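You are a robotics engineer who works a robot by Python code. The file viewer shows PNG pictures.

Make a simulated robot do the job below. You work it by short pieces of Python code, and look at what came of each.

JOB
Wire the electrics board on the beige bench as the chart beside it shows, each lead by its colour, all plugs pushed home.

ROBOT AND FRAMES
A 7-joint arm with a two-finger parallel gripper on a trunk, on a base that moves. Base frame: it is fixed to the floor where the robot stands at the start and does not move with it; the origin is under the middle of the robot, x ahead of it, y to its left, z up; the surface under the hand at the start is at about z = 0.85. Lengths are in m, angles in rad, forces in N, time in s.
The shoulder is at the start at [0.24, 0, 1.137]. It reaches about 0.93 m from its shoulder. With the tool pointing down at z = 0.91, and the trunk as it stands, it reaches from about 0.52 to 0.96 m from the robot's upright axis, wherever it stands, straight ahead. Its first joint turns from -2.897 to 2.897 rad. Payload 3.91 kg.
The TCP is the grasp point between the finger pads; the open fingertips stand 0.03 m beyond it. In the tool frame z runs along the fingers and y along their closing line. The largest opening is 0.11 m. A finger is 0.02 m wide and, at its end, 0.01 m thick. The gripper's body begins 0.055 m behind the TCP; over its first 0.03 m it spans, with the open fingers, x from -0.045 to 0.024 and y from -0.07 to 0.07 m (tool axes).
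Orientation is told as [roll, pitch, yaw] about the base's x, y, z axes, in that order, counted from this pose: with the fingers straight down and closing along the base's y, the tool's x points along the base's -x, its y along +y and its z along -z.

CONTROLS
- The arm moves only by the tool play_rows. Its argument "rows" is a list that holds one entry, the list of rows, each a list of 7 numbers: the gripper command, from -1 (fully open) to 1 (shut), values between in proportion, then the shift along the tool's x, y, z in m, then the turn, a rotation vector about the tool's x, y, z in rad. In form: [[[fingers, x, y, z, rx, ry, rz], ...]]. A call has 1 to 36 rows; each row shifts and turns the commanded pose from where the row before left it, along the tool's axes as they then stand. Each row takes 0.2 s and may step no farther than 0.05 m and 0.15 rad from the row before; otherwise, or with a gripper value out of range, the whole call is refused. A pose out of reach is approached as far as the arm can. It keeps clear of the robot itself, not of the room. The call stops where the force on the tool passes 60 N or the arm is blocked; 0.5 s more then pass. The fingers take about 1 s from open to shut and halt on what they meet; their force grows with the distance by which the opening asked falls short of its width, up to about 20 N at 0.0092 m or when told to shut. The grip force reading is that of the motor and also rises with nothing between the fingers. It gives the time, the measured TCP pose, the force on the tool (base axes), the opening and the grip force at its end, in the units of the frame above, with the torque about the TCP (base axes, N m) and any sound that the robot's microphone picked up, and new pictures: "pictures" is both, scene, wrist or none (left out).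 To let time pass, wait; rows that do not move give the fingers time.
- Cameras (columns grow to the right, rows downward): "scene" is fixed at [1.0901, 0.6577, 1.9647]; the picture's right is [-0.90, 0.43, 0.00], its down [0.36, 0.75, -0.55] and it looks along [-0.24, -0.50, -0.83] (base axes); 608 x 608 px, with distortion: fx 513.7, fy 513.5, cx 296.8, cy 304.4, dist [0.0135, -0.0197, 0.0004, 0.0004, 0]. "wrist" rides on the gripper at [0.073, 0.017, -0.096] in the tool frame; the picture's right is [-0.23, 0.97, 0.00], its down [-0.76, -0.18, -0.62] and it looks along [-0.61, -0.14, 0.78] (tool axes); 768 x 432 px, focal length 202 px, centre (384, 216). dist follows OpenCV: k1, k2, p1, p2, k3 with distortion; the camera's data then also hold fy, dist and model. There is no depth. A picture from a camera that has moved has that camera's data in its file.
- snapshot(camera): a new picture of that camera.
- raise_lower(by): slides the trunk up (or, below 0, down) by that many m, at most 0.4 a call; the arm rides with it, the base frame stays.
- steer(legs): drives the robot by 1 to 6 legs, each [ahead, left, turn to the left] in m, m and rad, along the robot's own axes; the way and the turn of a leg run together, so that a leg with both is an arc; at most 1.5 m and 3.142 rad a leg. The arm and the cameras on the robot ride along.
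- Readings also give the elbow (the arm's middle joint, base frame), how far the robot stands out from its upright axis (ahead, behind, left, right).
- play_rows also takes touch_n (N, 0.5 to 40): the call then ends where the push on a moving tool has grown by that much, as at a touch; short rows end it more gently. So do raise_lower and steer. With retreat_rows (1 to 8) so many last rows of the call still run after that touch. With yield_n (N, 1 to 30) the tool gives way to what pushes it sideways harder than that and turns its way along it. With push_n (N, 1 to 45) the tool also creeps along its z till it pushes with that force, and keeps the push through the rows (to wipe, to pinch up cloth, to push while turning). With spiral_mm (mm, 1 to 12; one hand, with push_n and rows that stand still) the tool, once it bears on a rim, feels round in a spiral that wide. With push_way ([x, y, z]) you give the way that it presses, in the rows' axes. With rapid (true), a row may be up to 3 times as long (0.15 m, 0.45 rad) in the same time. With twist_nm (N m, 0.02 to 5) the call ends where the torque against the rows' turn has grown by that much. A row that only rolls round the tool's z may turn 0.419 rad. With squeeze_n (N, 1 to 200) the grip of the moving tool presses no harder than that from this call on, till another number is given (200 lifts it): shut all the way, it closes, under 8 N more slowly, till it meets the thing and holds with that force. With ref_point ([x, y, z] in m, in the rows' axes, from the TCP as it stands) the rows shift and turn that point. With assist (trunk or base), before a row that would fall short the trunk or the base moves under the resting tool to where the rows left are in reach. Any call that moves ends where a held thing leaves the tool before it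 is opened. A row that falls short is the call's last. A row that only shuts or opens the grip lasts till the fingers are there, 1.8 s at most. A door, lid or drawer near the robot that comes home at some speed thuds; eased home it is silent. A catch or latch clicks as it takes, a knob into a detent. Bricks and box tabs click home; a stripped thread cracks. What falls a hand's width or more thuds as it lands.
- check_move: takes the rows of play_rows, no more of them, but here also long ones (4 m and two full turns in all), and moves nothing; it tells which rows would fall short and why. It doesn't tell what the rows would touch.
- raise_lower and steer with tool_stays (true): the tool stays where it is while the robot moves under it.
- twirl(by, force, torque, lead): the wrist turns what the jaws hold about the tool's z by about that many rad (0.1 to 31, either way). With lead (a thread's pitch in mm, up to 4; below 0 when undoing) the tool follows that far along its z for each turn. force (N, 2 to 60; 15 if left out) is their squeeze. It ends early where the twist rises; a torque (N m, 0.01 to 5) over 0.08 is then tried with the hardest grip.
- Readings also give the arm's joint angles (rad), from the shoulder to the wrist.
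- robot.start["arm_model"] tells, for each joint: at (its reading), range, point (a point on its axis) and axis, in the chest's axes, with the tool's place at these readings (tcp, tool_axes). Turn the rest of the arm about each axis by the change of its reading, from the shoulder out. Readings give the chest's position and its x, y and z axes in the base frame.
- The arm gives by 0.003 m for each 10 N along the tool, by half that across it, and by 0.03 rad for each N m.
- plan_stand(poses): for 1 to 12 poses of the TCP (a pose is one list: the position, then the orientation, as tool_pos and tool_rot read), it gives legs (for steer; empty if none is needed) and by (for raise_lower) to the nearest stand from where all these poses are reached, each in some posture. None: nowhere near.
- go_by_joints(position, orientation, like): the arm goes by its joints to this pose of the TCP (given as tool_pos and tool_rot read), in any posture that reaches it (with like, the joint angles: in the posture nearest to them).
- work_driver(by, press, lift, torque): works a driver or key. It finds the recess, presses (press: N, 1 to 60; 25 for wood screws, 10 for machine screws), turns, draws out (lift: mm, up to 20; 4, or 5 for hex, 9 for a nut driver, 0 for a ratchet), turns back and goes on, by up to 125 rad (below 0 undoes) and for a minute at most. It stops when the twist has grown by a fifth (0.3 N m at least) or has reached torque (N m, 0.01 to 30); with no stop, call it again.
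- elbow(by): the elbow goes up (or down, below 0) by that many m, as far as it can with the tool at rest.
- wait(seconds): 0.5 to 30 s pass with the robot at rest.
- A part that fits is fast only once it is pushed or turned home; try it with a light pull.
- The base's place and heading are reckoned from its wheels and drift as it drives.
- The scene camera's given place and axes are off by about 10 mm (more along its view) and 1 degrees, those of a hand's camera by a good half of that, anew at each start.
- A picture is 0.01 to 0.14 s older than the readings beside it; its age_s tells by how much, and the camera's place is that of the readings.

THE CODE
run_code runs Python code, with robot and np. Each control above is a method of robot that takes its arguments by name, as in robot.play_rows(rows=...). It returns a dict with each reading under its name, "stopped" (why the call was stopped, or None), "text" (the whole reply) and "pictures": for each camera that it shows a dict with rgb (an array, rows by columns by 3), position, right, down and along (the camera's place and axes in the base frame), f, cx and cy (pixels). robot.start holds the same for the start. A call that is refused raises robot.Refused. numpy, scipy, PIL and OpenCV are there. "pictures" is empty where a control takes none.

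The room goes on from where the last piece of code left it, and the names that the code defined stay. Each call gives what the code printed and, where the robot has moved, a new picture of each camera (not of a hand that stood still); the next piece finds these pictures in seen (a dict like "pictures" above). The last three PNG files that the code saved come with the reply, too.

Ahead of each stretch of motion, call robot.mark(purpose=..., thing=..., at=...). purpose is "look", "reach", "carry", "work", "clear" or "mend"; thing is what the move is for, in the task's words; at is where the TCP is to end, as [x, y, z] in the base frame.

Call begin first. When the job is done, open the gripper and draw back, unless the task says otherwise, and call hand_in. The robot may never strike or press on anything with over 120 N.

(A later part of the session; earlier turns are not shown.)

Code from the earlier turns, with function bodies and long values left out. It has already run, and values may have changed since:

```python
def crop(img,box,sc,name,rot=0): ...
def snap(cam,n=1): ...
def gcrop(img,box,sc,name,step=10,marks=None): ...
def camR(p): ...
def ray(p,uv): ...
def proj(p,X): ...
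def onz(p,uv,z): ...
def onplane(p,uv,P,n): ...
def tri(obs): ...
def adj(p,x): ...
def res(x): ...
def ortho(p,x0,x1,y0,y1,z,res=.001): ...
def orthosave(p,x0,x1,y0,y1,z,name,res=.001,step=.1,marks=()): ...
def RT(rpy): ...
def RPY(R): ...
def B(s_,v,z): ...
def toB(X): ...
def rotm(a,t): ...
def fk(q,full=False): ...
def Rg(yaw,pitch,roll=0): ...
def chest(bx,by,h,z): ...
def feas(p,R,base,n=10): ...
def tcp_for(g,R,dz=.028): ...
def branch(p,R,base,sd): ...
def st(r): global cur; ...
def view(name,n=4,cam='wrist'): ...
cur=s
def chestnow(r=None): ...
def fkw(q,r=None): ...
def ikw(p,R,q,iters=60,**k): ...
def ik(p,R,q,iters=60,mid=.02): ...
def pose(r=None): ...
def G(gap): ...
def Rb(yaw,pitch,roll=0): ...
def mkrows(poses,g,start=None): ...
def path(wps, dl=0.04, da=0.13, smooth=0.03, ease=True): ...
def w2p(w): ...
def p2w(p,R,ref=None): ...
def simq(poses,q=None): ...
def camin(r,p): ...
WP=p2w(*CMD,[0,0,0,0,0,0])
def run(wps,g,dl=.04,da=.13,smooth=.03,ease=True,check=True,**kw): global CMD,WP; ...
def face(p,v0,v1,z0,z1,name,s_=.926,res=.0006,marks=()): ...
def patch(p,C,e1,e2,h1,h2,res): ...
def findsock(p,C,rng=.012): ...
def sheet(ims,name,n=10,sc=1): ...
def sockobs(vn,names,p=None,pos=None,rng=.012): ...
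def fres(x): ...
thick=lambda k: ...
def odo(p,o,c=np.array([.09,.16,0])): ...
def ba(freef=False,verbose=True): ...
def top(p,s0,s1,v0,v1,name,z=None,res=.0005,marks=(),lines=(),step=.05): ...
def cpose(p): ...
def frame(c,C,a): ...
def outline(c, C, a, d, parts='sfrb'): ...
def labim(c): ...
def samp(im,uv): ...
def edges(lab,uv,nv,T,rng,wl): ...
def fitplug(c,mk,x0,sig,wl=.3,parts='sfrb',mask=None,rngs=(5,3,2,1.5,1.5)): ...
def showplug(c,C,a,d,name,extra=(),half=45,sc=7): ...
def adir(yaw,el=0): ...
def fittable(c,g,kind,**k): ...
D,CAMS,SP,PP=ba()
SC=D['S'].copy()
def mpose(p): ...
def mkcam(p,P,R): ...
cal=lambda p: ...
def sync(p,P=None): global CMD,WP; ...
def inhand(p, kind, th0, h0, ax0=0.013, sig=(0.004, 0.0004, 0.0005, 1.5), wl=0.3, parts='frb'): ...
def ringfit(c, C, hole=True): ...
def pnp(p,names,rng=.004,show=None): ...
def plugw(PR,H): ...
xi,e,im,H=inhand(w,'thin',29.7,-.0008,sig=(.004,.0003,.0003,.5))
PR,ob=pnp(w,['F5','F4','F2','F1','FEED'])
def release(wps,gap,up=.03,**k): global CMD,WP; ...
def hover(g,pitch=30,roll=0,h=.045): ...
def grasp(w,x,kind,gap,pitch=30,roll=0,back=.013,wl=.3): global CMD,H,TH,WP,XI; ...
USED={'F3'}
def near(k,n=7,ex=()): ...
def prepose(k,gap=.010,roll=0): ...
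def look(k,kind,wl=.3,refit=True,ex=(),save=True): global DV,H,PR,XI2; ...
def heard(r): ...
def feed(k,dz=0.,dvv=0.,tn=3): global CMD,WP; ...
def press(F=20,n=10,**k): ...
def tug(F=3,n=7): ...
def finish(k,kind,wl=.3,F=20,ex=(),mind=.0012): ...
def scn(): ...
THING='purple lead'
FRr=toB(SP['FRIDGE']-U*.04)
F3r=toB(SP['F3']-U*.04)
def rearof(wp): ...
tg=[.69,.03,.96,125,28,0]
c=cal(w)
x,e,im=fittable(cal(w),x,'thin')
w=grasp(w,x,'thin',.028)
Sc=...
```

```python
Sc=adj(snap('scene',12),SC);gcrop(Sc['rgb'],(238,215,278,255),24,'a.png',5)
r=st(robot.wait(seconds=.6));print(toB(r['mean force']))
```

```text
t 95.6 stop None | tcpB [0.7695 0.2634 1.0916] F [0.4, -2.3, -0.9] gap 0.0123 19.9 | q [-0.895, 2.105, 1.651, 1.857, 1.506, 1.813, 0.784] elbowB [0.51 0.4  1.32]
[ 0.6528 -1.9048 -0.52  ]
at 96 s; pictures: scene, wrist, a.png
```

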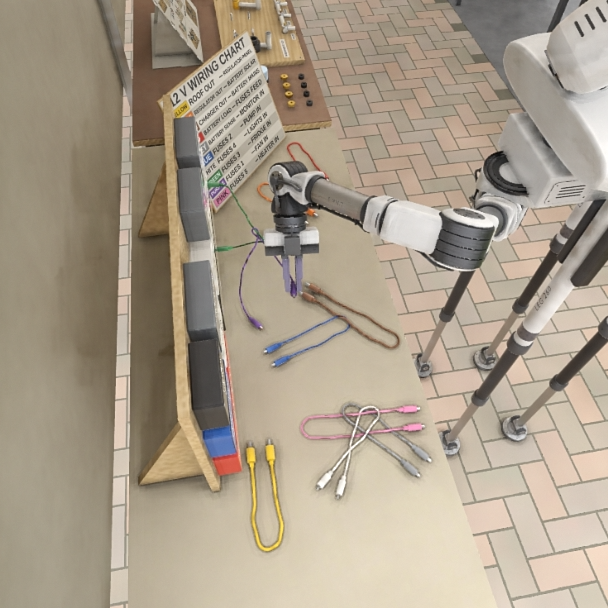

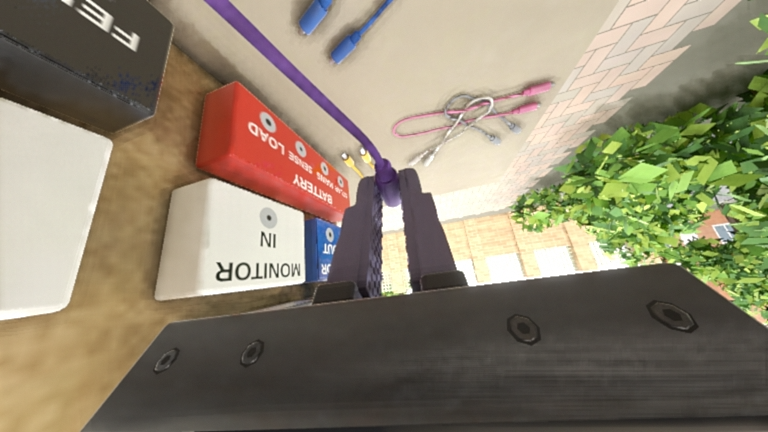

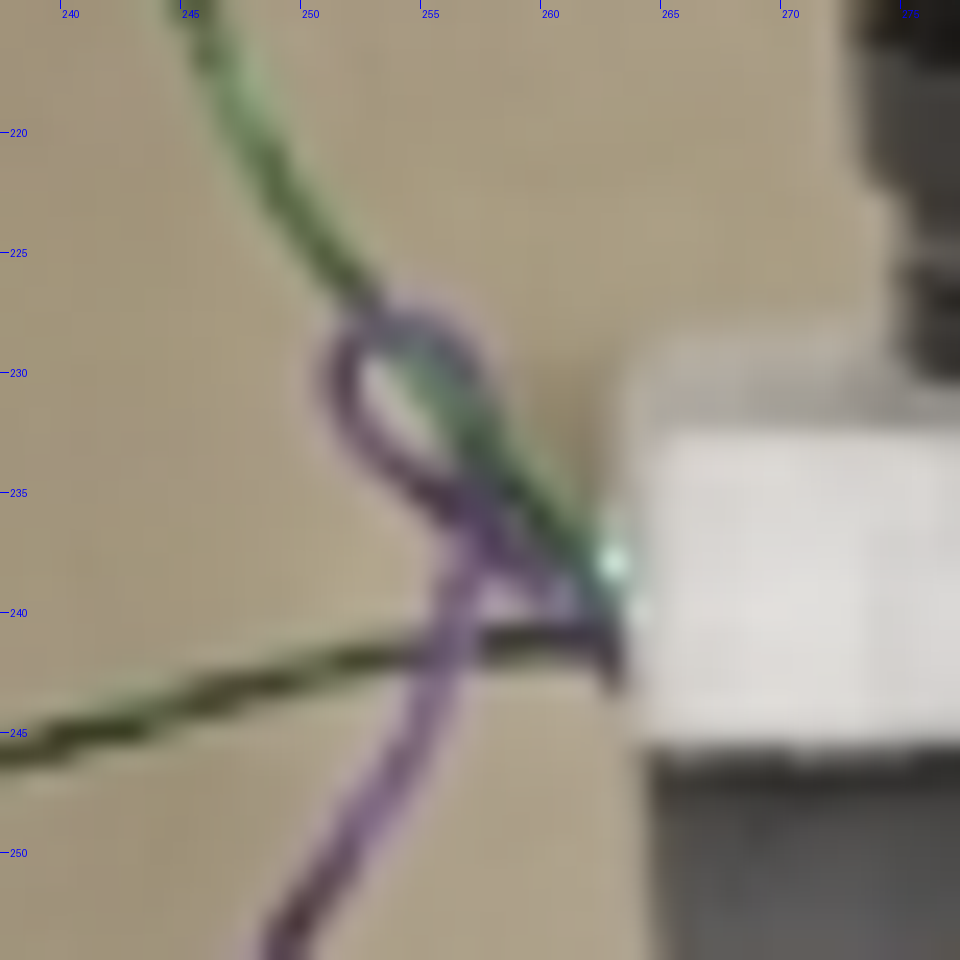

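```python
sync(view('w34'))
d=-toB(r['mean force']);d/=np.linalg.norm(d);print(d)
wp=[list(WP[:3]+d*.10)+[88,38,0]]
robot.mark(purpose='mend',thing=THING,at=list(w2p(wp[-1])[0]))
r=run(wp,1,dl=.004,da=.1,touch_n=3,ease=False,smooth=0)
Sc=adj(snap('scene',8),SC);gcrop(Sc['rgb'],(215,200,305,340),8,'a.png',5)
```

```text
[-0.3139  0.9159  0.25  ]
t 99.5 stop stopped in row 17: the force on the tool changed by as much as was asked; the commanded pose now lies on the row's line, as far along as the tool got | tcpB [0.7519 0.32   1.1079] F [-0.1, -2.7, -0.6] gap 0.0123 20.0 | q [-1.049, 2.082, 1.573, 1.894, 1.557, 1.857, 0.85] elbowB [0.47 0.43 1.31]
t: 99.5
tool_pos: [0.8101, 0.1074, 1.1079]
tool_rot: [0.003, -0.647, 1.245]
contact_force: [-0.1, -2.7, -0.6]
torque: [-0.05, 0.03, 0.04]
finger_gap: 0.0123
gripper_force: 20.0
joint angles: [-1.049, 2.082, 1.573, 1.894, 1.557, 1.857, 0.85]
elbow: [0.5738, 0.2917, 1.3115]
joints allow a turn about the tool's z of: [2.094, -3.84]
trunk travel left (down, up): [-0.65, 0.032]
robot x, y, heading: [0.092, 0.1598, -0.271]
stands out: [0.759, 0.34, 0.34, 0.34]
chest position: [0.2292, 0.1237, 1.1342]
chest axes: [[0.9627, -0.2706, 0.0], [0.2706, 0.9627, 0.0001], [0.0, -0.0001, 1.0]]
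stopped in row 17: the force on the tool changed by as much as was asked; the commanded pose now lies on the row's line, as far along as the tool got
at 100 s; pictures: scene, wrist, a.png
```

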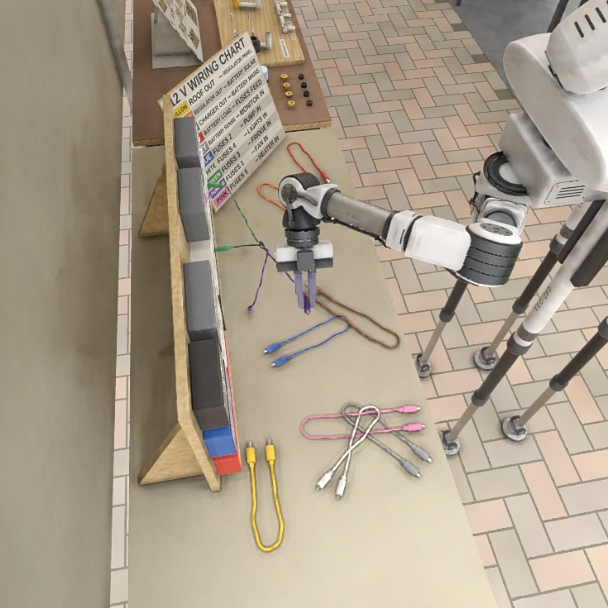

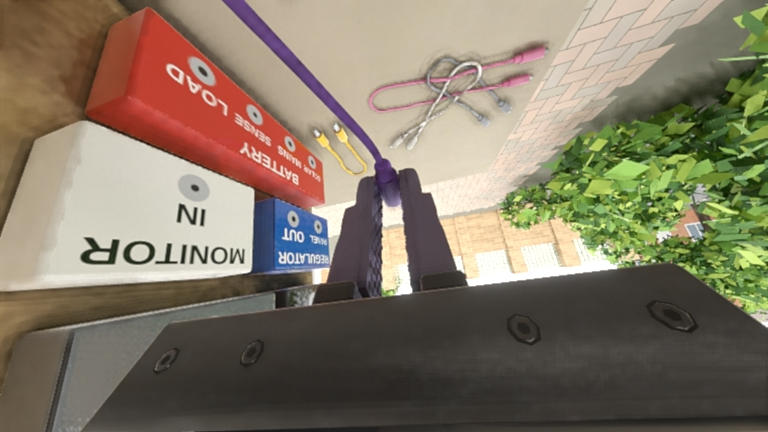

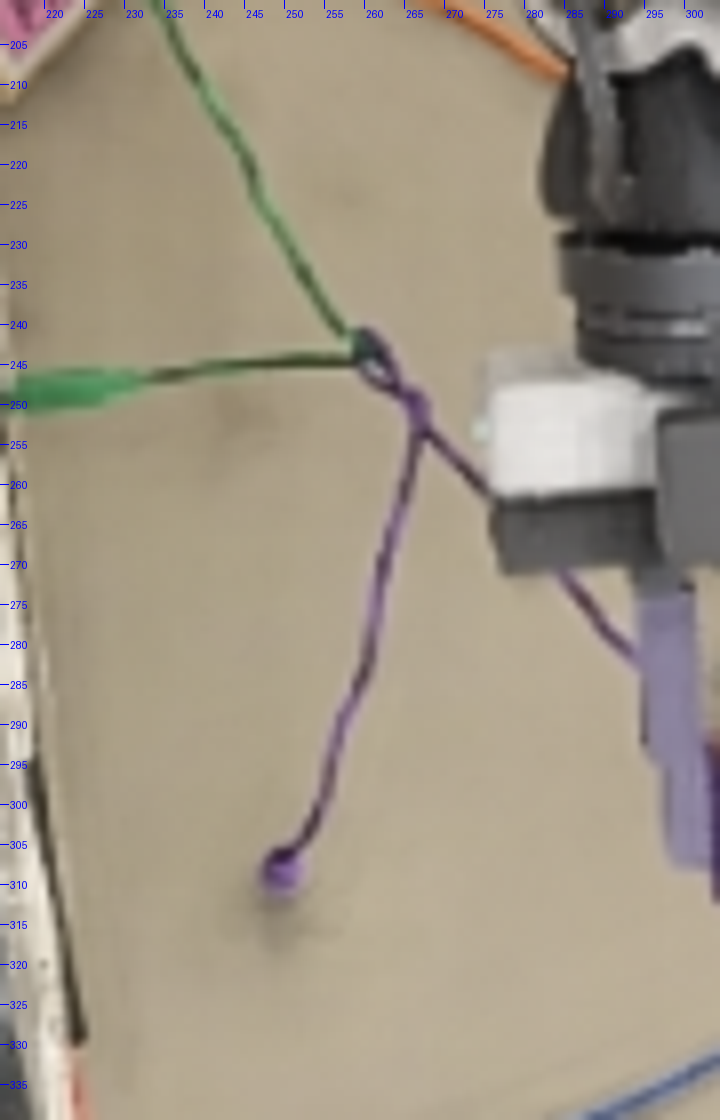

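```python
Sc=adj(snap('scene',16),SC);gcrop(Sc['rgb'],(250,232,280,265),32,'a.png',5)
```

```text
at 100 s; pictures: a.png
```

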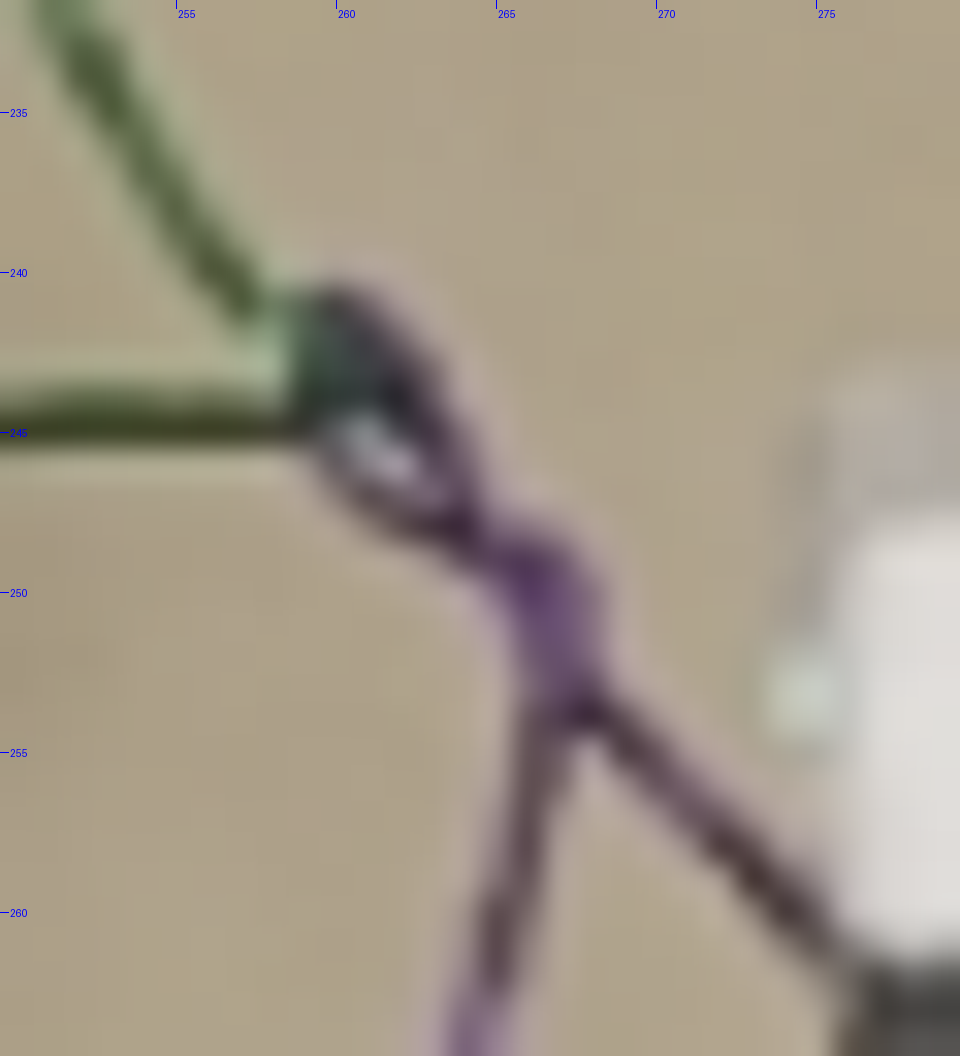

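```python
sync(view('w35'))
d=np.array([-.2,.95,.24]);d/=np.linalg.norm(d)
wp=[list(WP[:3]+d*.12)+[88,38,0]]
robot.mark(purpose='mend',thing=THING,at=list(w2p(wp[-1])[0]))
r=run(wp,1,dl=.004,da=.1,touch_n=4,ease=False,smooth=0)
Sc=adj(snap('scene',8),SC);gcrop(Sc['rgb'],(195,170,335,370),6,'a.png',10)
```

```text
t 101.3 stop stopped in row 6: the force on the tool changed by as much as was asked; the commanded pose now lies on the row's line, as far along as the tool got | tcpB [0.7471 0.3317 1.1097] F [0.2, -4.1, -1.4] gap 0.0123 19.5 | q [-1.084, 2.087, 1.566, 1.902, 1.562, 1.85, 0.864] elbowB [0.47 0.44 1.31]
t: 101.3
tool_pos: [0.8086, 0.12, 1.1097]
tool_rot: [-0.004, -0.65, 1.252]
contact_force: [0.2, -4.1, -1.4]
torque: [-0.11, -0.02, 0.01]
finger_gap: 0.0123
gripper_force: 19.5
joint angles: [-1.084, 2.087, 1.566, 1.902, 1.562, 1.85, 0.864]
elbow: [0.5661, 0.2972, 1.3139]
joints allow a turn about the tool's z of: [2.094, -3.84]
trunk travel left (down, up): [-0.65, 0.032]
robot x, y, heading: [0.092, 0.1599, -0.271]
stands out: [0.755, 0.34, 0.34, 0.34]
chest position: [0.2293, 0.1236, 1.1342]
chest axes: [[0.9627, -0.2706, -0.0001], [0.2706, 0.9627, 0.0002], [0.0001, -0.0002, 1.0]]
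stopped in row 6: the force on the tool changed by as much as was asked; the commanded pose now lies on the row's line, as far along as the tool got
at 101 s; pictures: scene, wrist, a.png
```

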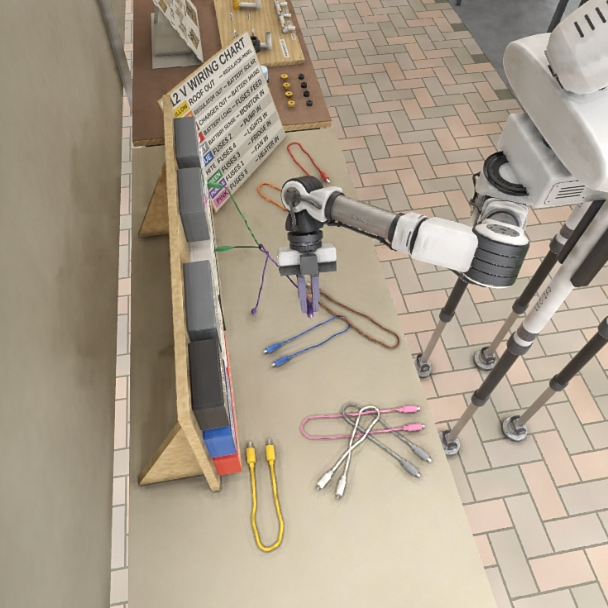

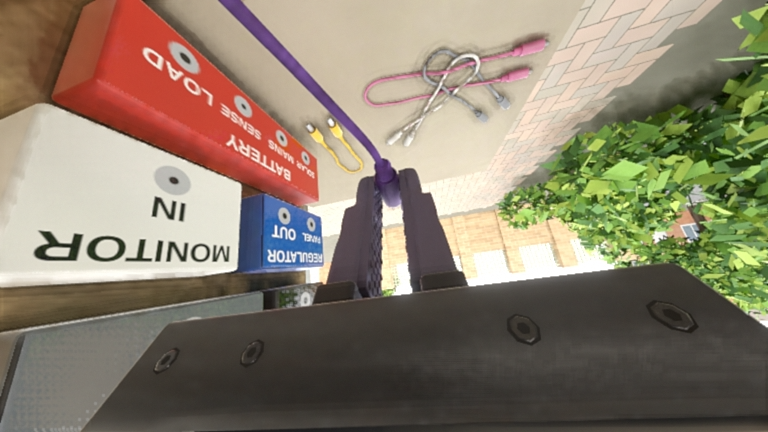

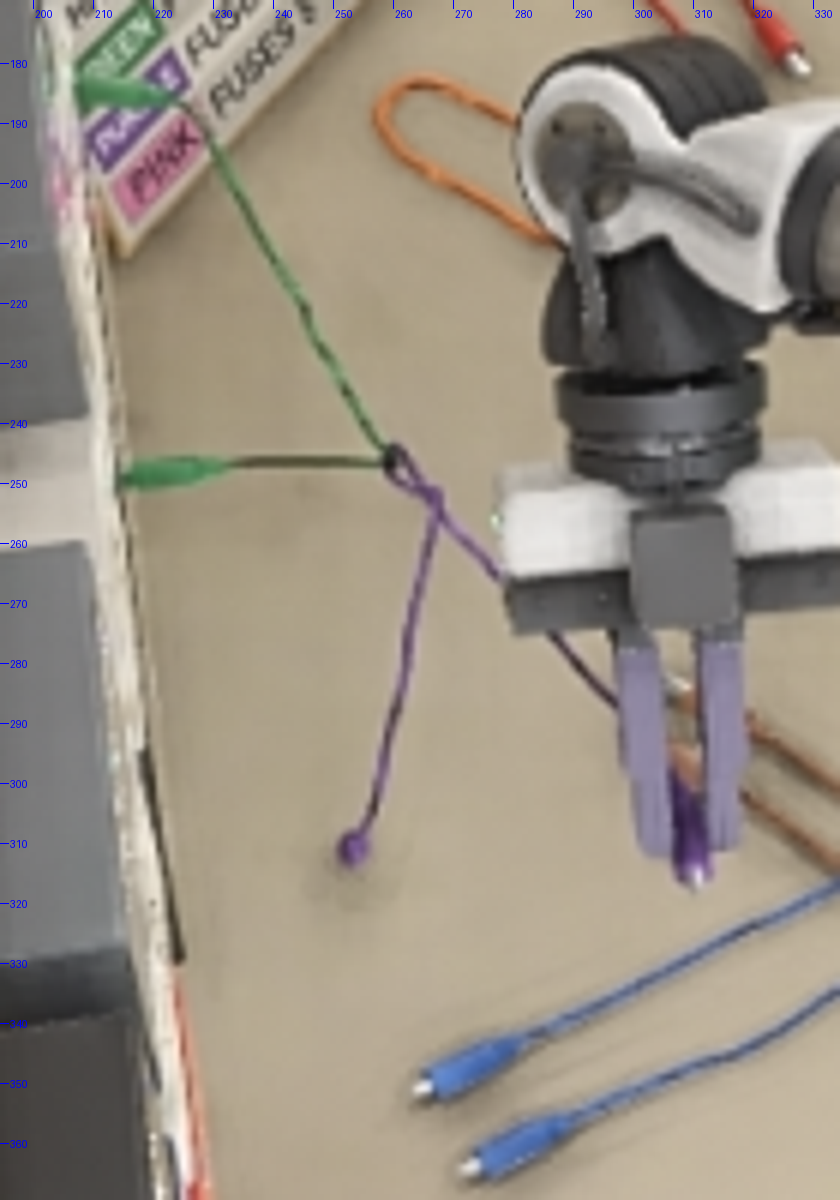

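```python
wp=[[.70,.30,1.075,88,35,0],[.62,.215,1.02,100,30,0]]
for a in [WP]+wp:print(np.linalg.norm(rearof(a)-FRr).round(3),np.linalg.norm(rearof(a)-F3r).round(3))
print(simq(path([WP]+wp))[-1].round(2))
robot.mark(purpose='carry',thing=THING,at=list(w2p(prepose('F1'))[0]))
r=run(wp,1,dl=.025,da=.1)
Sc=scn();gcrop(Sc['rgb'],(195,170,345,370),6,'a.png',10)
```

```text
0.458 0.394
0.43 0.372
0.401 0.345
[-0.97  2.02  1.51  2.26  1.25  1.85  0.14  0.    0.5   0.43  1.29]
t 103.7 stop None | tcpB [0.6227 0.2003 1.0445] F [0.2, -0.6, 0.0] gap 0.0123 19.7 | q [-0.97, 2.059, 1.532, 2.25, 1.232, 1.822, 0.161] elbowB [0.5  0.42 1.31]
err mm [ 0.3 -0.9  0.3] mrad [3. 8. 2.]
at 104 s; pictures: scene, wrist, a.png
```

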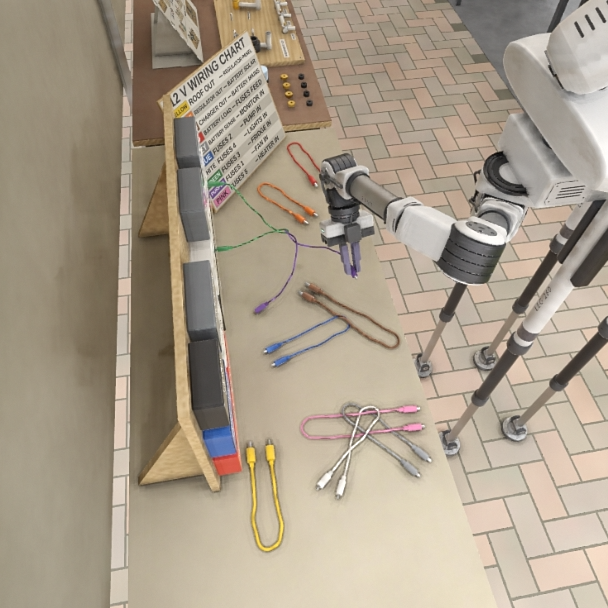

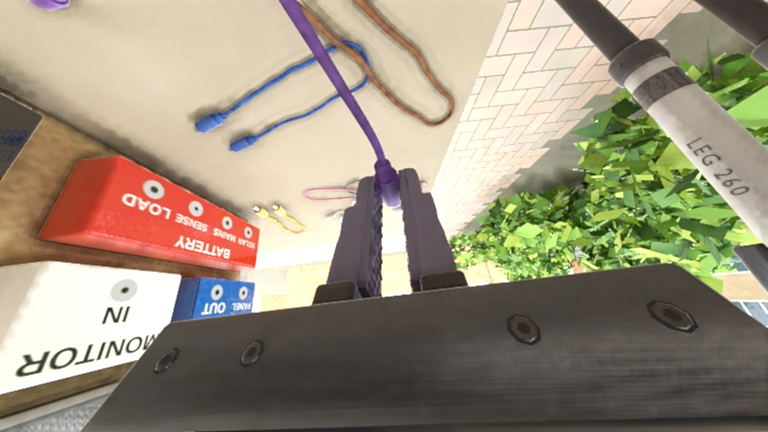

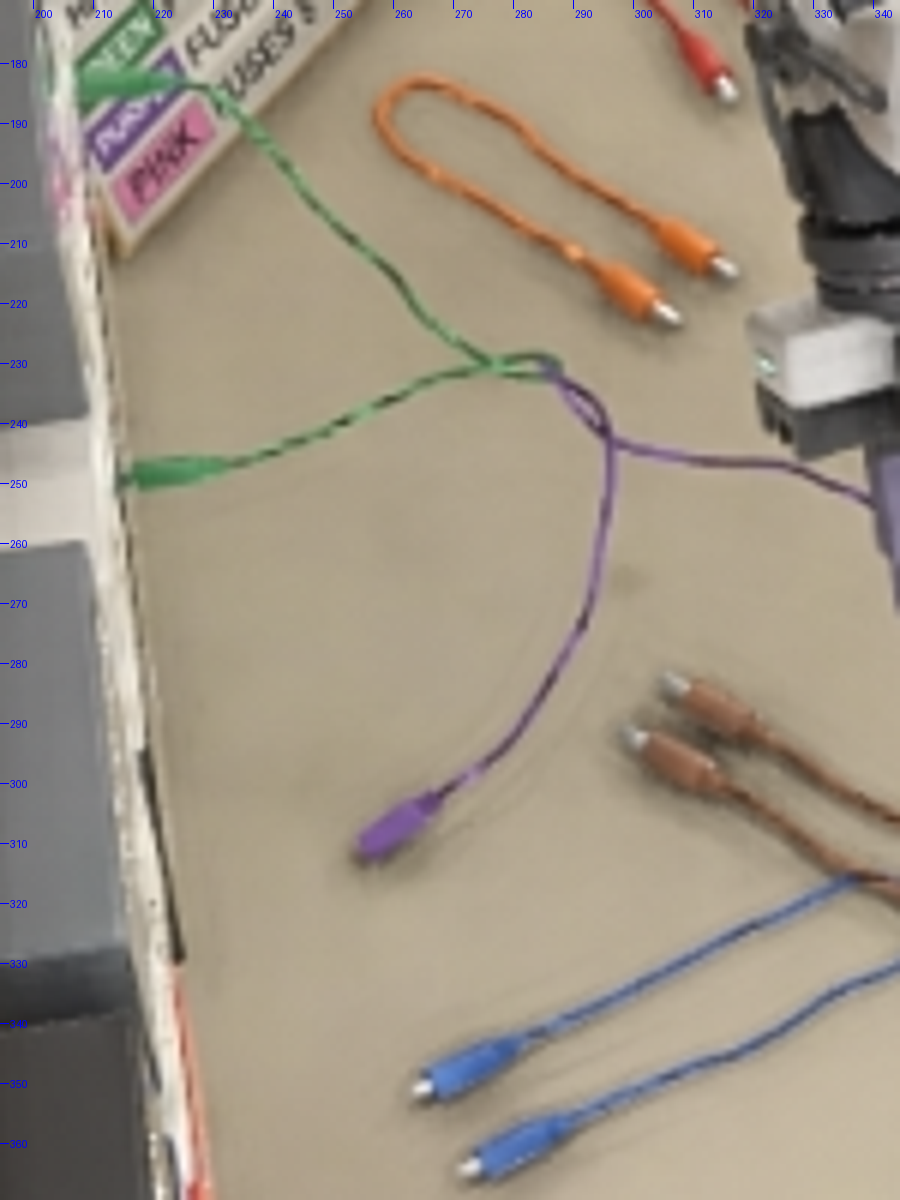

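```python
k='F1';TH=31.0;pre=prepose(k)
wp=[[.72,.17,1.01,50,TH,0],[.82,.125,.945,8,TH,0],[.865,pre[1],pre[2],0,TH,0],pre]
print(simq(path([WP]+wp))[::5].round(2))
robot.mark(purpose='carry',thing=THING,at=list(w2p(pre)[0]))
r=run(wp,1,dl=.03,da=.12,smooth=.015)
w=look(k,'thin')
```

```text
[[-0.95  2.04  1.52  2.25  1.27  1.83  0.2   0.    0.5   0.42  1.3 ]
 [-0.88  1.97  1.53  2.24  1.59  1.76  0.75  0.    0.53  0.41  1.28]
 [-0.87  1.84  1.61  2.18  1.91  1.49  1.36  0.    0.54  0.42  1.23]
 [-0.78  1.67  1.71  1.83  2.02  1.16  1.96  0.    0.57  0.41  1.16]]
t 107.6 stop None | tcpB [0.8836 0.1202 0.9304] F [-0.4, 0.1, -0.4] gap 0.0123 19.8 | q [-0.775, 1.7, 1.751, 1.824, 1.997, 1.129, 1.944] elbowB [0.57 0.4  1.18]
err mm [ 0.1 -0.  -1.5] mrad [ 4.  6. -1.]
pnp d mm [ 0.  -0.6  0.1] mrad [-0.3 -0.   0. ] {'F2': [-0.0, 0.0], 'FEED': [-0.0, -0.0], 'F4': [-0.0, 0.0], 'F5': [0.0, 0.0]}
inhand change [-0.5 -0.   0.  -1. ] 0.44 | tip-socket mm [-10.2   0.2  -1.6] shoulder [-19.2   0.2  -1.8] axis [ 0.9995 -0.0002  0.0301]
at 108 s; pictures: scene, wrist, b.png, a.png
```

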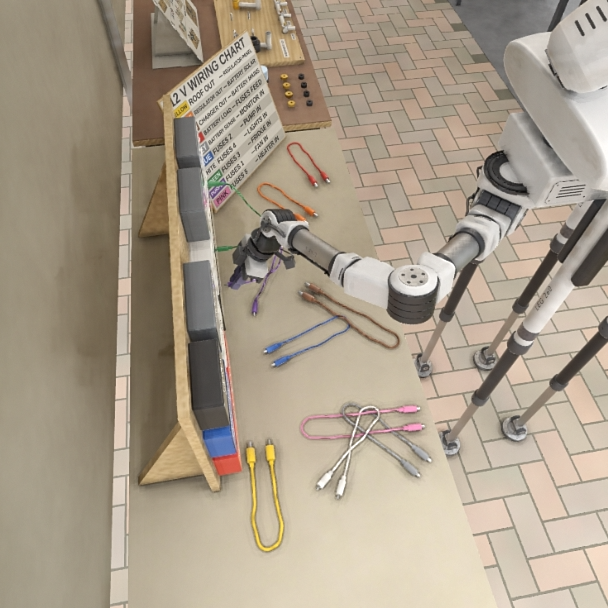

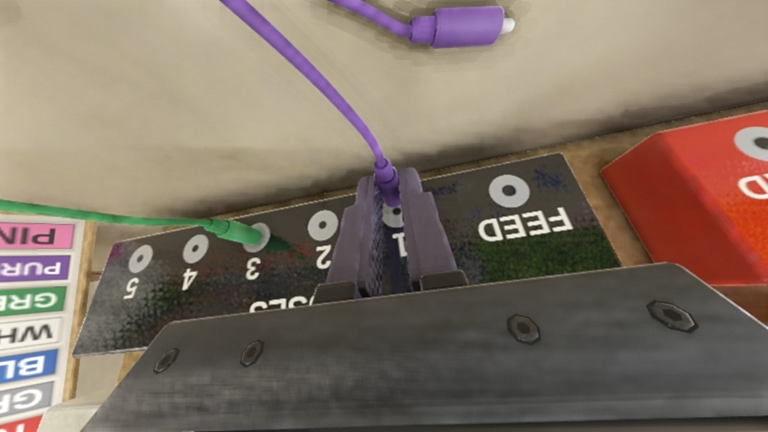

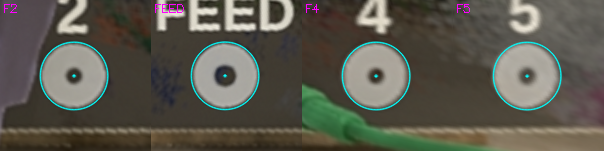

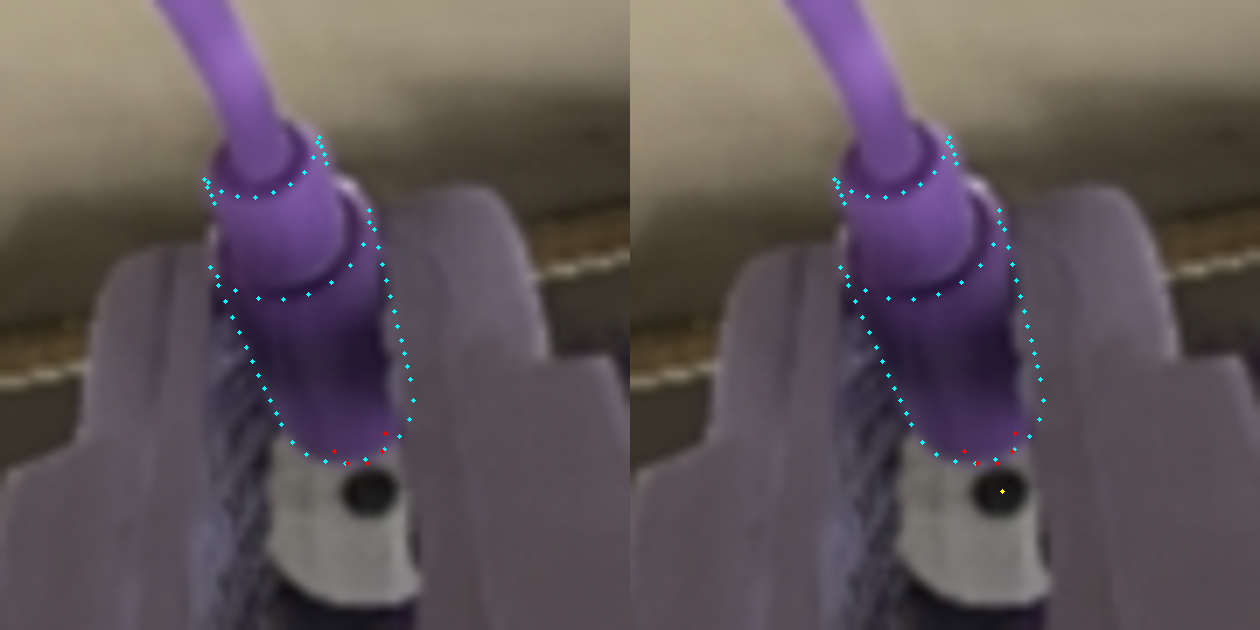

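```python
r=feed(k,dz=.0006);ok=finish(k,'thin')
Sc=scn();top(Sc,.6,.96,-.2,.35,'b.png',res=.0005)
```

```text
t 110.4 stop stopped in row 9: the force on the tool changed by as much as was asked; the commanded pose now lies on the row's line, as far along as the tool got | tcpB [0.8938 0.1188 0.9328] F [-1.0, -0.5, -0.4] gap 0.0123 20.1 | q [-0.761, 1.7, 1.747, 1.785, 1.979, 1.121, 1.974] elbowB [0.57 0.4  1.18]
pnp d mm [0.1 0.7 0.5] mrad [ 0.6 -0.  -0. ] {'F2': [0.0, -0.0], 'FEED': [0.0, 0.0], 'F4': [-0.0, 0.0], 'F5': [0.0, -0.0]}
inhand change [-0.5  0.   0.1 -0.9] 0.49 | tip-socket mm [-0.1 -0.1  0.5] shoulder [-9.1 -0.1  0.3] axis [ 0.9996 -0.0041  0.0263]
NOT IN
at 110 s; pictures: scene, wrist, a.png, b.png
```

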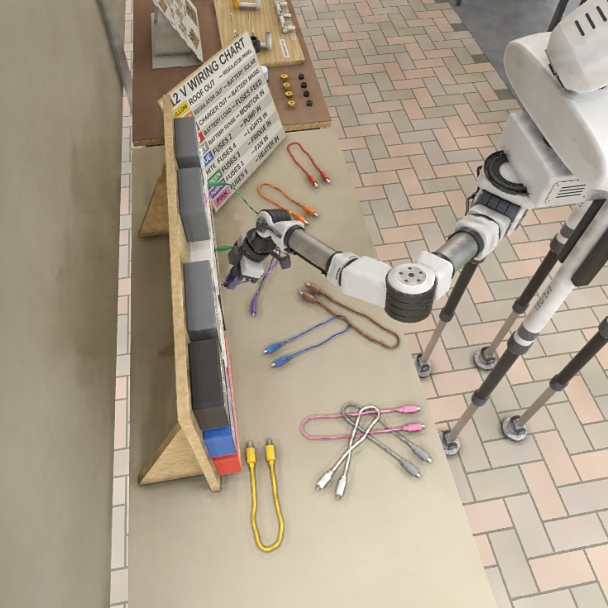

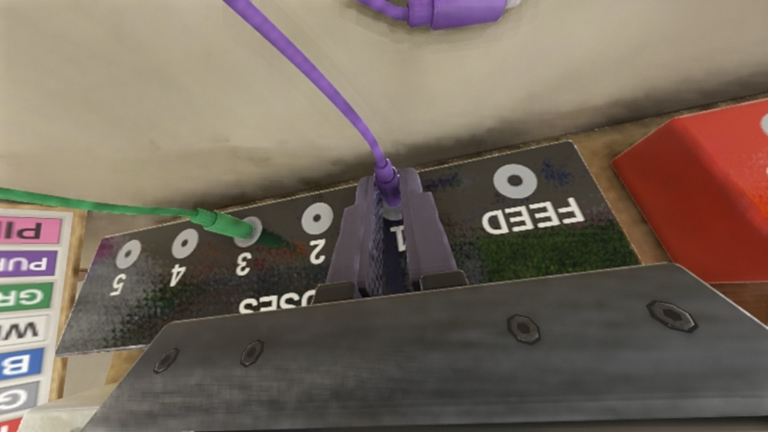

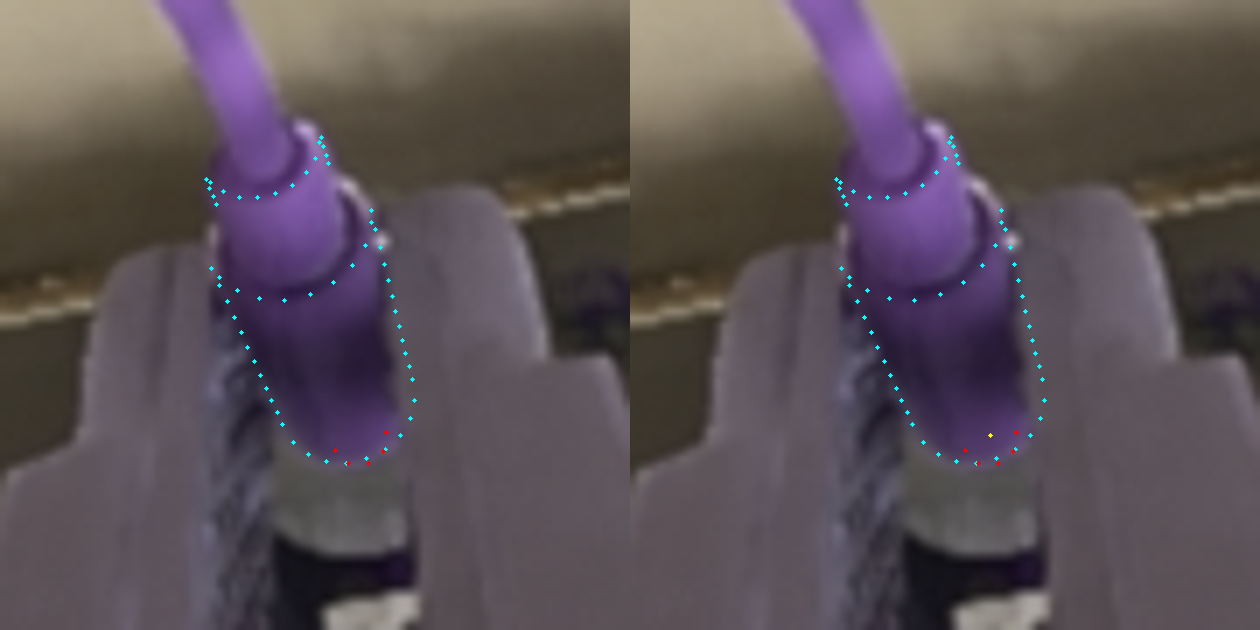

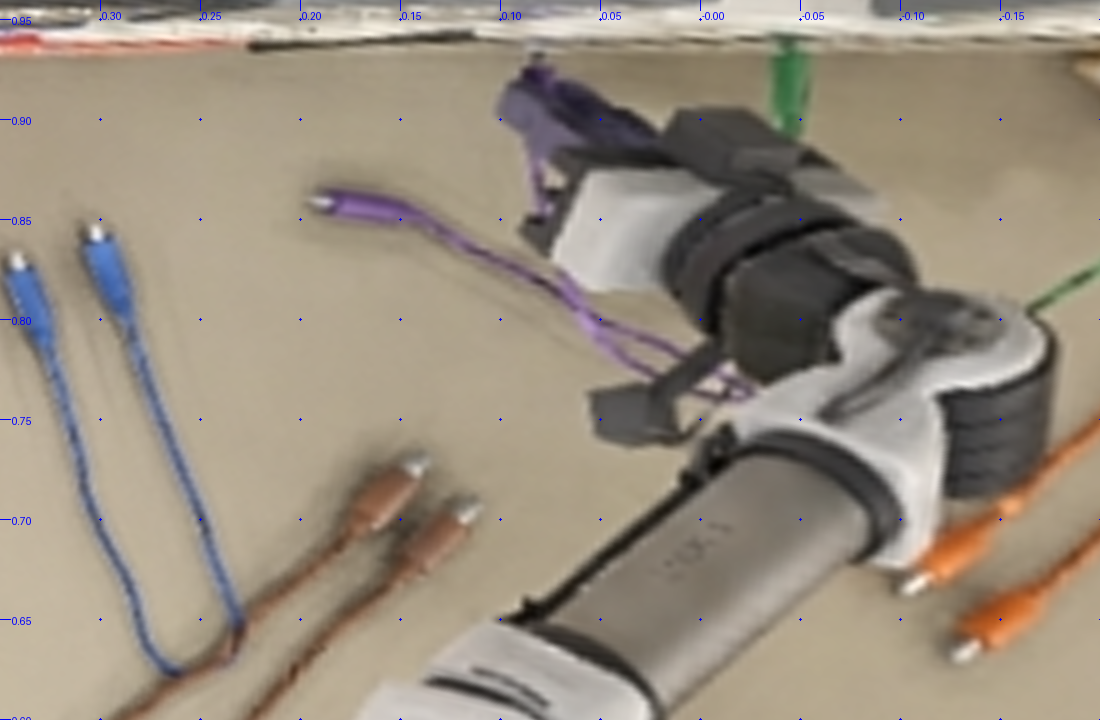

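```python
r=press(20,10,spiral_mm=3);print(r['text'].split('\n')[-3:]);w=look(k,'thin')
```

```text
t 114.8 stop stopped in row 10: it sank and bears again, or is held from two sides; the commanded pose is now the measured one | tcpB [0.906  0.1199 0.9332] F [-3.2, 0.1, 0.7] gap 0.0123 20.2 | q [-0.703, 1.696, 1.726, 1.648, 1.805, 1.178, 2.112] elbowB [0.58 0.38 1.18]
  press: F [-3.1 -0.8  0.7] heard snap ['the tool went since the first touch: [0.0104, -0.0031, 0.0016]']
['chest axes: [[0.9627, -0.2707, 0.0005], [0.2707, 0.9627, 0.0], [-0.0005, 0.0001, 1.0]]', 'heard: snap', 'stopped in row 10: it sank and bears again, or is held from two sides; the commanded pose is now the measured one']
pnp d mm [0.1 0.1 0.8] mrad [-0.1 -0.1 -0.4] {'F2': [0.0, 0.0], 'FEED': [-0.0, 0.0], 'F4': [-0.0, 0.0], 'F5': [-0.0, -0.0]}
inhand change [-1.1 -0.   0.1 -7.2] 0.52 | tip-socket mm [ 8.3 -0.1  0.3] shoulder [-0.7 -0.1  0.2] axis [1.     0.0034 0.0092]
at 115 s; pictures: scene, wrist, b.png, a.png
```

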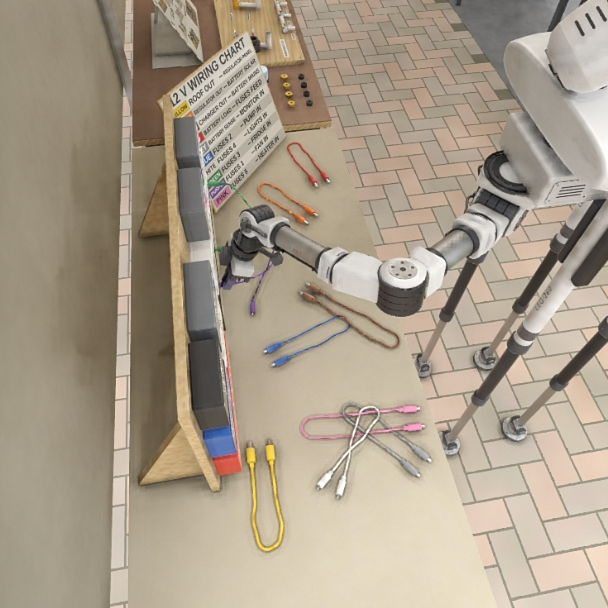

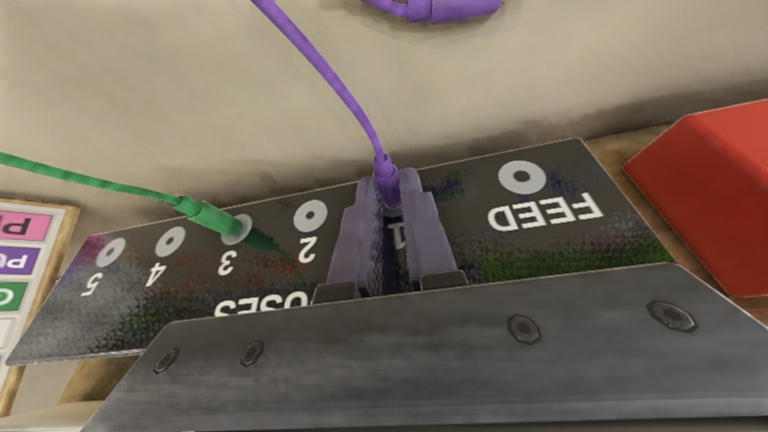

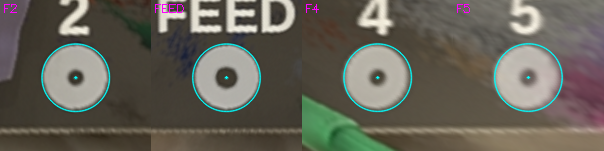

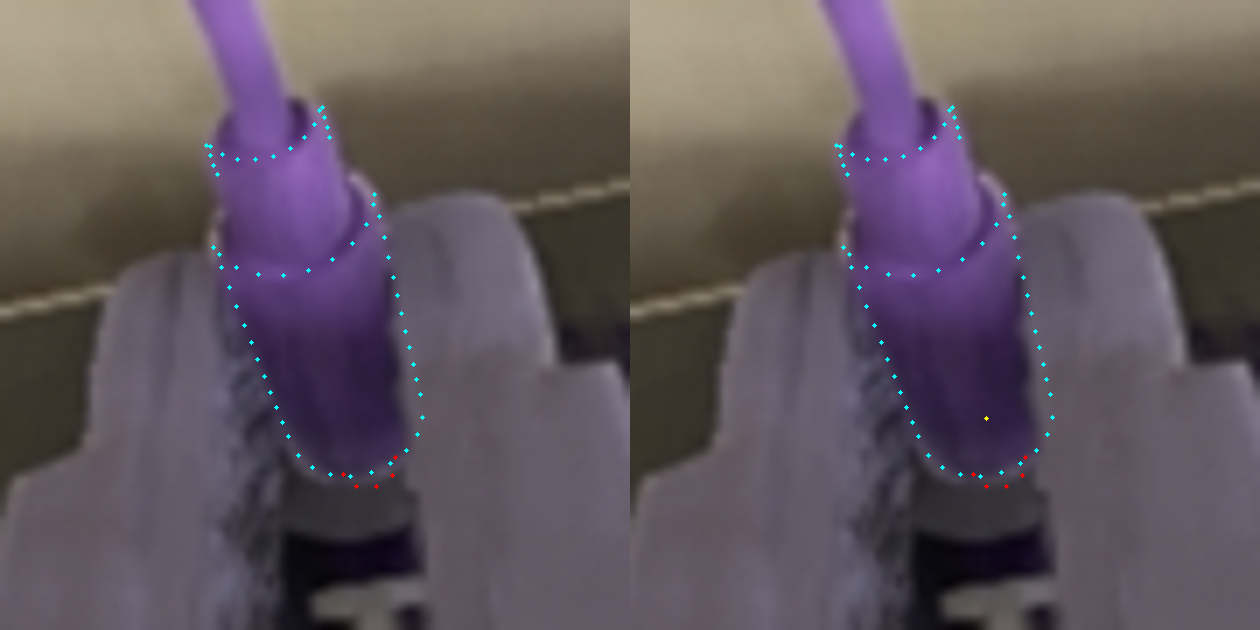

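```python
def verify(k,kind,wl=.3,ex=()):
    r=tug();w=look(k,kind,wl,ex=ex);sh=toB(plugw(PR,H)[0]-SP[k])[0]
    ok=sh>-.0028 and toB(r['contact_force'])[0]>1
    if ok:USED.add(k)
    print(k,'HOLDS' if ok else 'LOOSE?');return ok
ok=verify(k,'thin')
if ok:
    g=(.859,.186,84)
    robot.mark(purpose='reach',thing=THING,at=list(w2p(hover(g,23,h=.007))[0]))
    r=release([[.85,.15,.955,45,23,0],hover(g,23,h=.055)],.028)
    w=view('w40');x,e,im=fittable(cal(w),g,'thin');print(x,e);sheet([im],'a.png')
    Sc=scn();gcrop(Sc['rgb'],(195,170,345,370),6,'b.png',10)
```

```text
t 116.4 stop None | tcpB [0.9058 0.12   0.9329] F [1.5, -2.5, 2.2] gap 0.0123 20.2 | q [-0.71, 1.696, 1.726, 1.658, 1.817, 1.169, 2.103] elbowB [0.58 0.38 1.18]
  pull: F [ 2.1 -2.   2.2] heard None
pnp d mm [ 0.2 -0.1  0.4] mrad [-0.2 -0.  -0.9] {'F2': [0.0, -0.0], 'FEED': [-0.0, 0.0], 'F4': [-0.0, 0.0], 'F5': [-0.0, -0.0]}
inhand change [-1.  -0.   0.1 -6.9] 0.48 | tip-socket mm [ 8.3 -0.1  0.2] shoulder [-0.7 -0.1  0.1] axis [0.9999 0.0021 0.0145]
F1 HOLDS
t 120.1 stop None | tcpB [0.8551 0.1575 0.9313] F [-0.8, -1.0, -0.3] gap 0.0281 0.0 | q [-0.565, 1.735, 1.785, 1.529, 1.663, 1.67, 0.726] elbowB [0.61 0.34 1.19]
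err mm [-1.  -0.7  0.5]
[ 0.8605  0.1841 85.2029] 0.24822929344471478
at 120 s; pictures: scene, wrist, a.png, b.png
```

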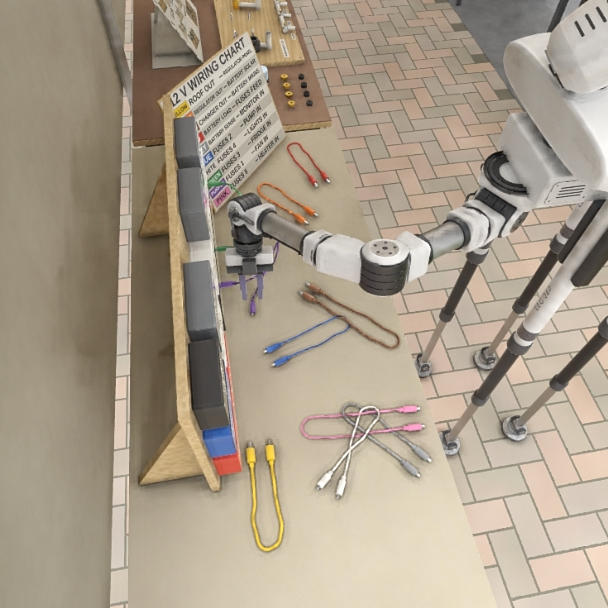

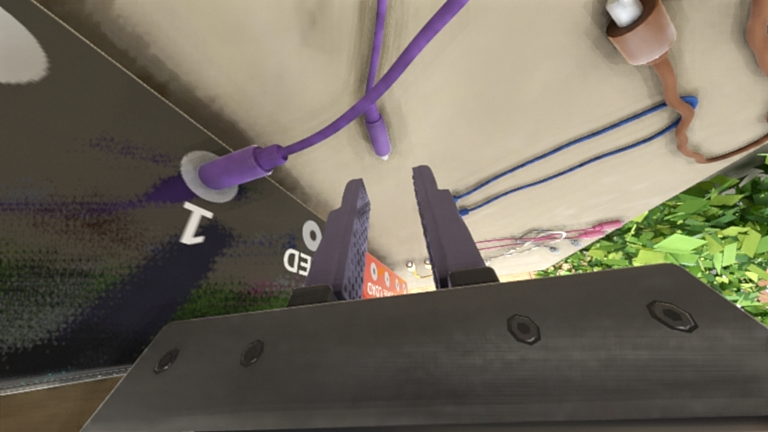

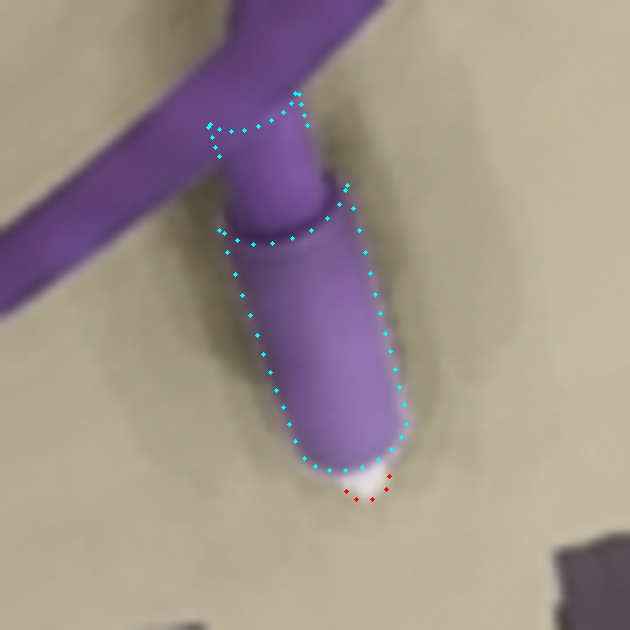

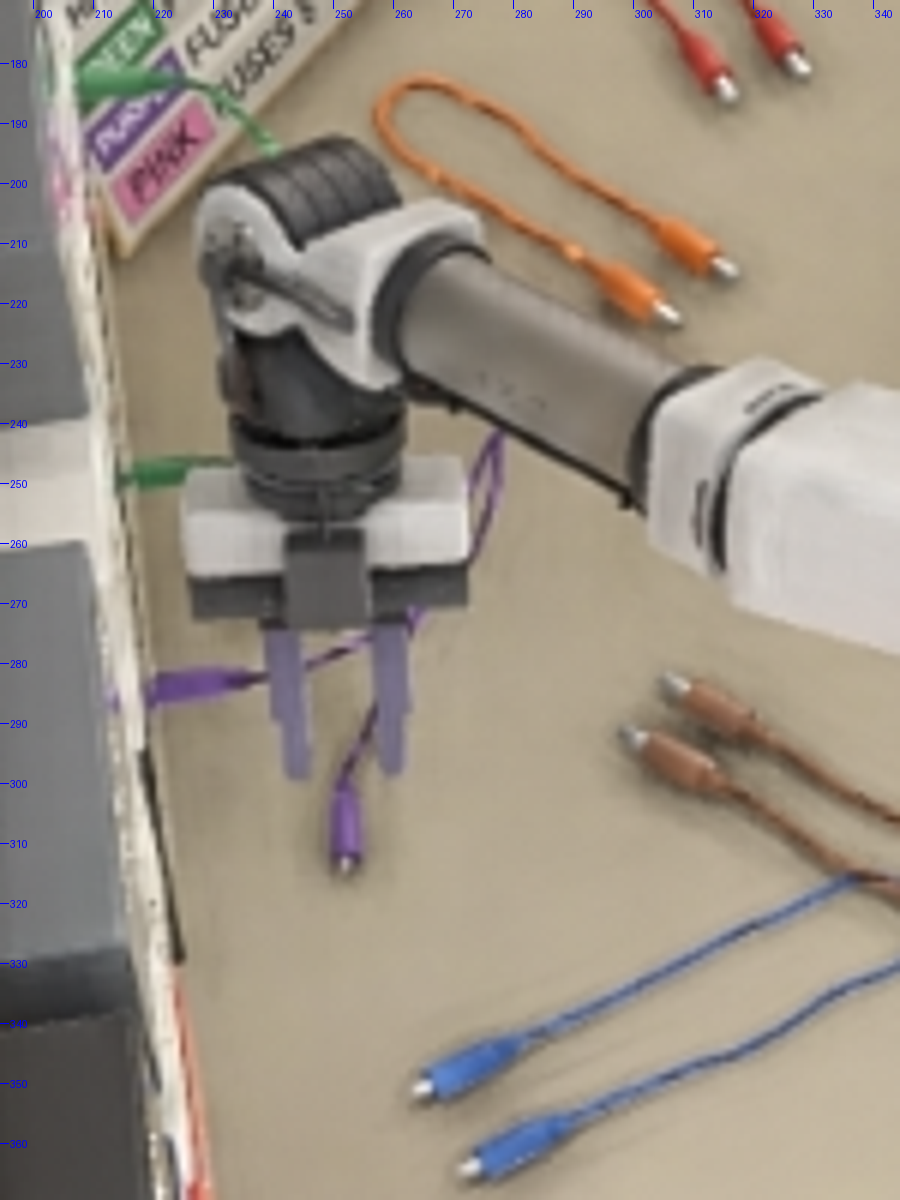

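```python
w=grasp(w,x,'thin',.028,pitch=23)
if w is not None and .011<cur['finger_gap']<.014:
    k='FAN';pre=prepose(k)
    wp=[[.845,.185,.91,80,TH,0],[.815,.175,1.0,45,TH,0],[.835,.125,1.11,10,TH,0]]
    print(simq(path([WP]+wp+[pre]))[::5].round(2))
    robot.mark(purpose='carry',thing=THING,at=list(w2p(pre)[0]))
    r=run(wp,1,dl=.03,da=.12,smooth=.02)
    Sc=scn();gcrop(Sc['rgb'],(195,150,345,320),6,'b.png',10)
```

```text
t 124.4 stop stopped in row 19: the force on the tool changed by as much as was asked; the commanded pose now lies on the row's line, as far along as the tool got | tcpB [0.8577 0.1604 0.8821] F [-0.2, 0.0, 1.0] gap 0.028 0.1 | q [-0.541, 1.667, 1.848, 1.484, 1.712, 1.613, 0.71] elbowB [0.61 0.34 1.16]
tip height 0.0064 expected 0.0056
t 125.1 stop None | tcpB [0.8577 0.1604 0.8822] F [-0.2, 1.1, 0.6] gap 0.0123 20.4 | q [-0.541, 1.667, 1.848, 1.484, 1.712, 1.613, 0.71] elbowB [0.61 0.34 1.16]
inhand [ 0.0124  0.0009 -0.0001 22.9842] 0.5 WP [ 0.8588  0.171   0.8557 85.1813 23.0925  0.4061]
[[-0.57  1.7   1.83  1.54  1.7   1.62  0.73  0.    0.61  0.34  1.17]
 [-0.8   1.87  1.62  1.88  1.67  1.58  1.2   0.    0.55  0.4   1.24]
 [-0.83  1.9   1.35  1.83  1.58  1.57  1.87  0.    0.54  0.4   1.26]]
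t 128.3 stop None | tcpB [0.8248 0.124  1.1366] F [1.1, -0.5, -0.4] gap 0.0122 19.7 | q [-0.827, 1.918, 1.337, 1.813, 1.559, 1.559, 1.936] elbowB [0.54 0.4  1.26]
err mm [0.6 0.9 0.8] mrad [ 3. -5. -2.]
at 128 s; pictures: scene, wrist, a.png, b.png
```

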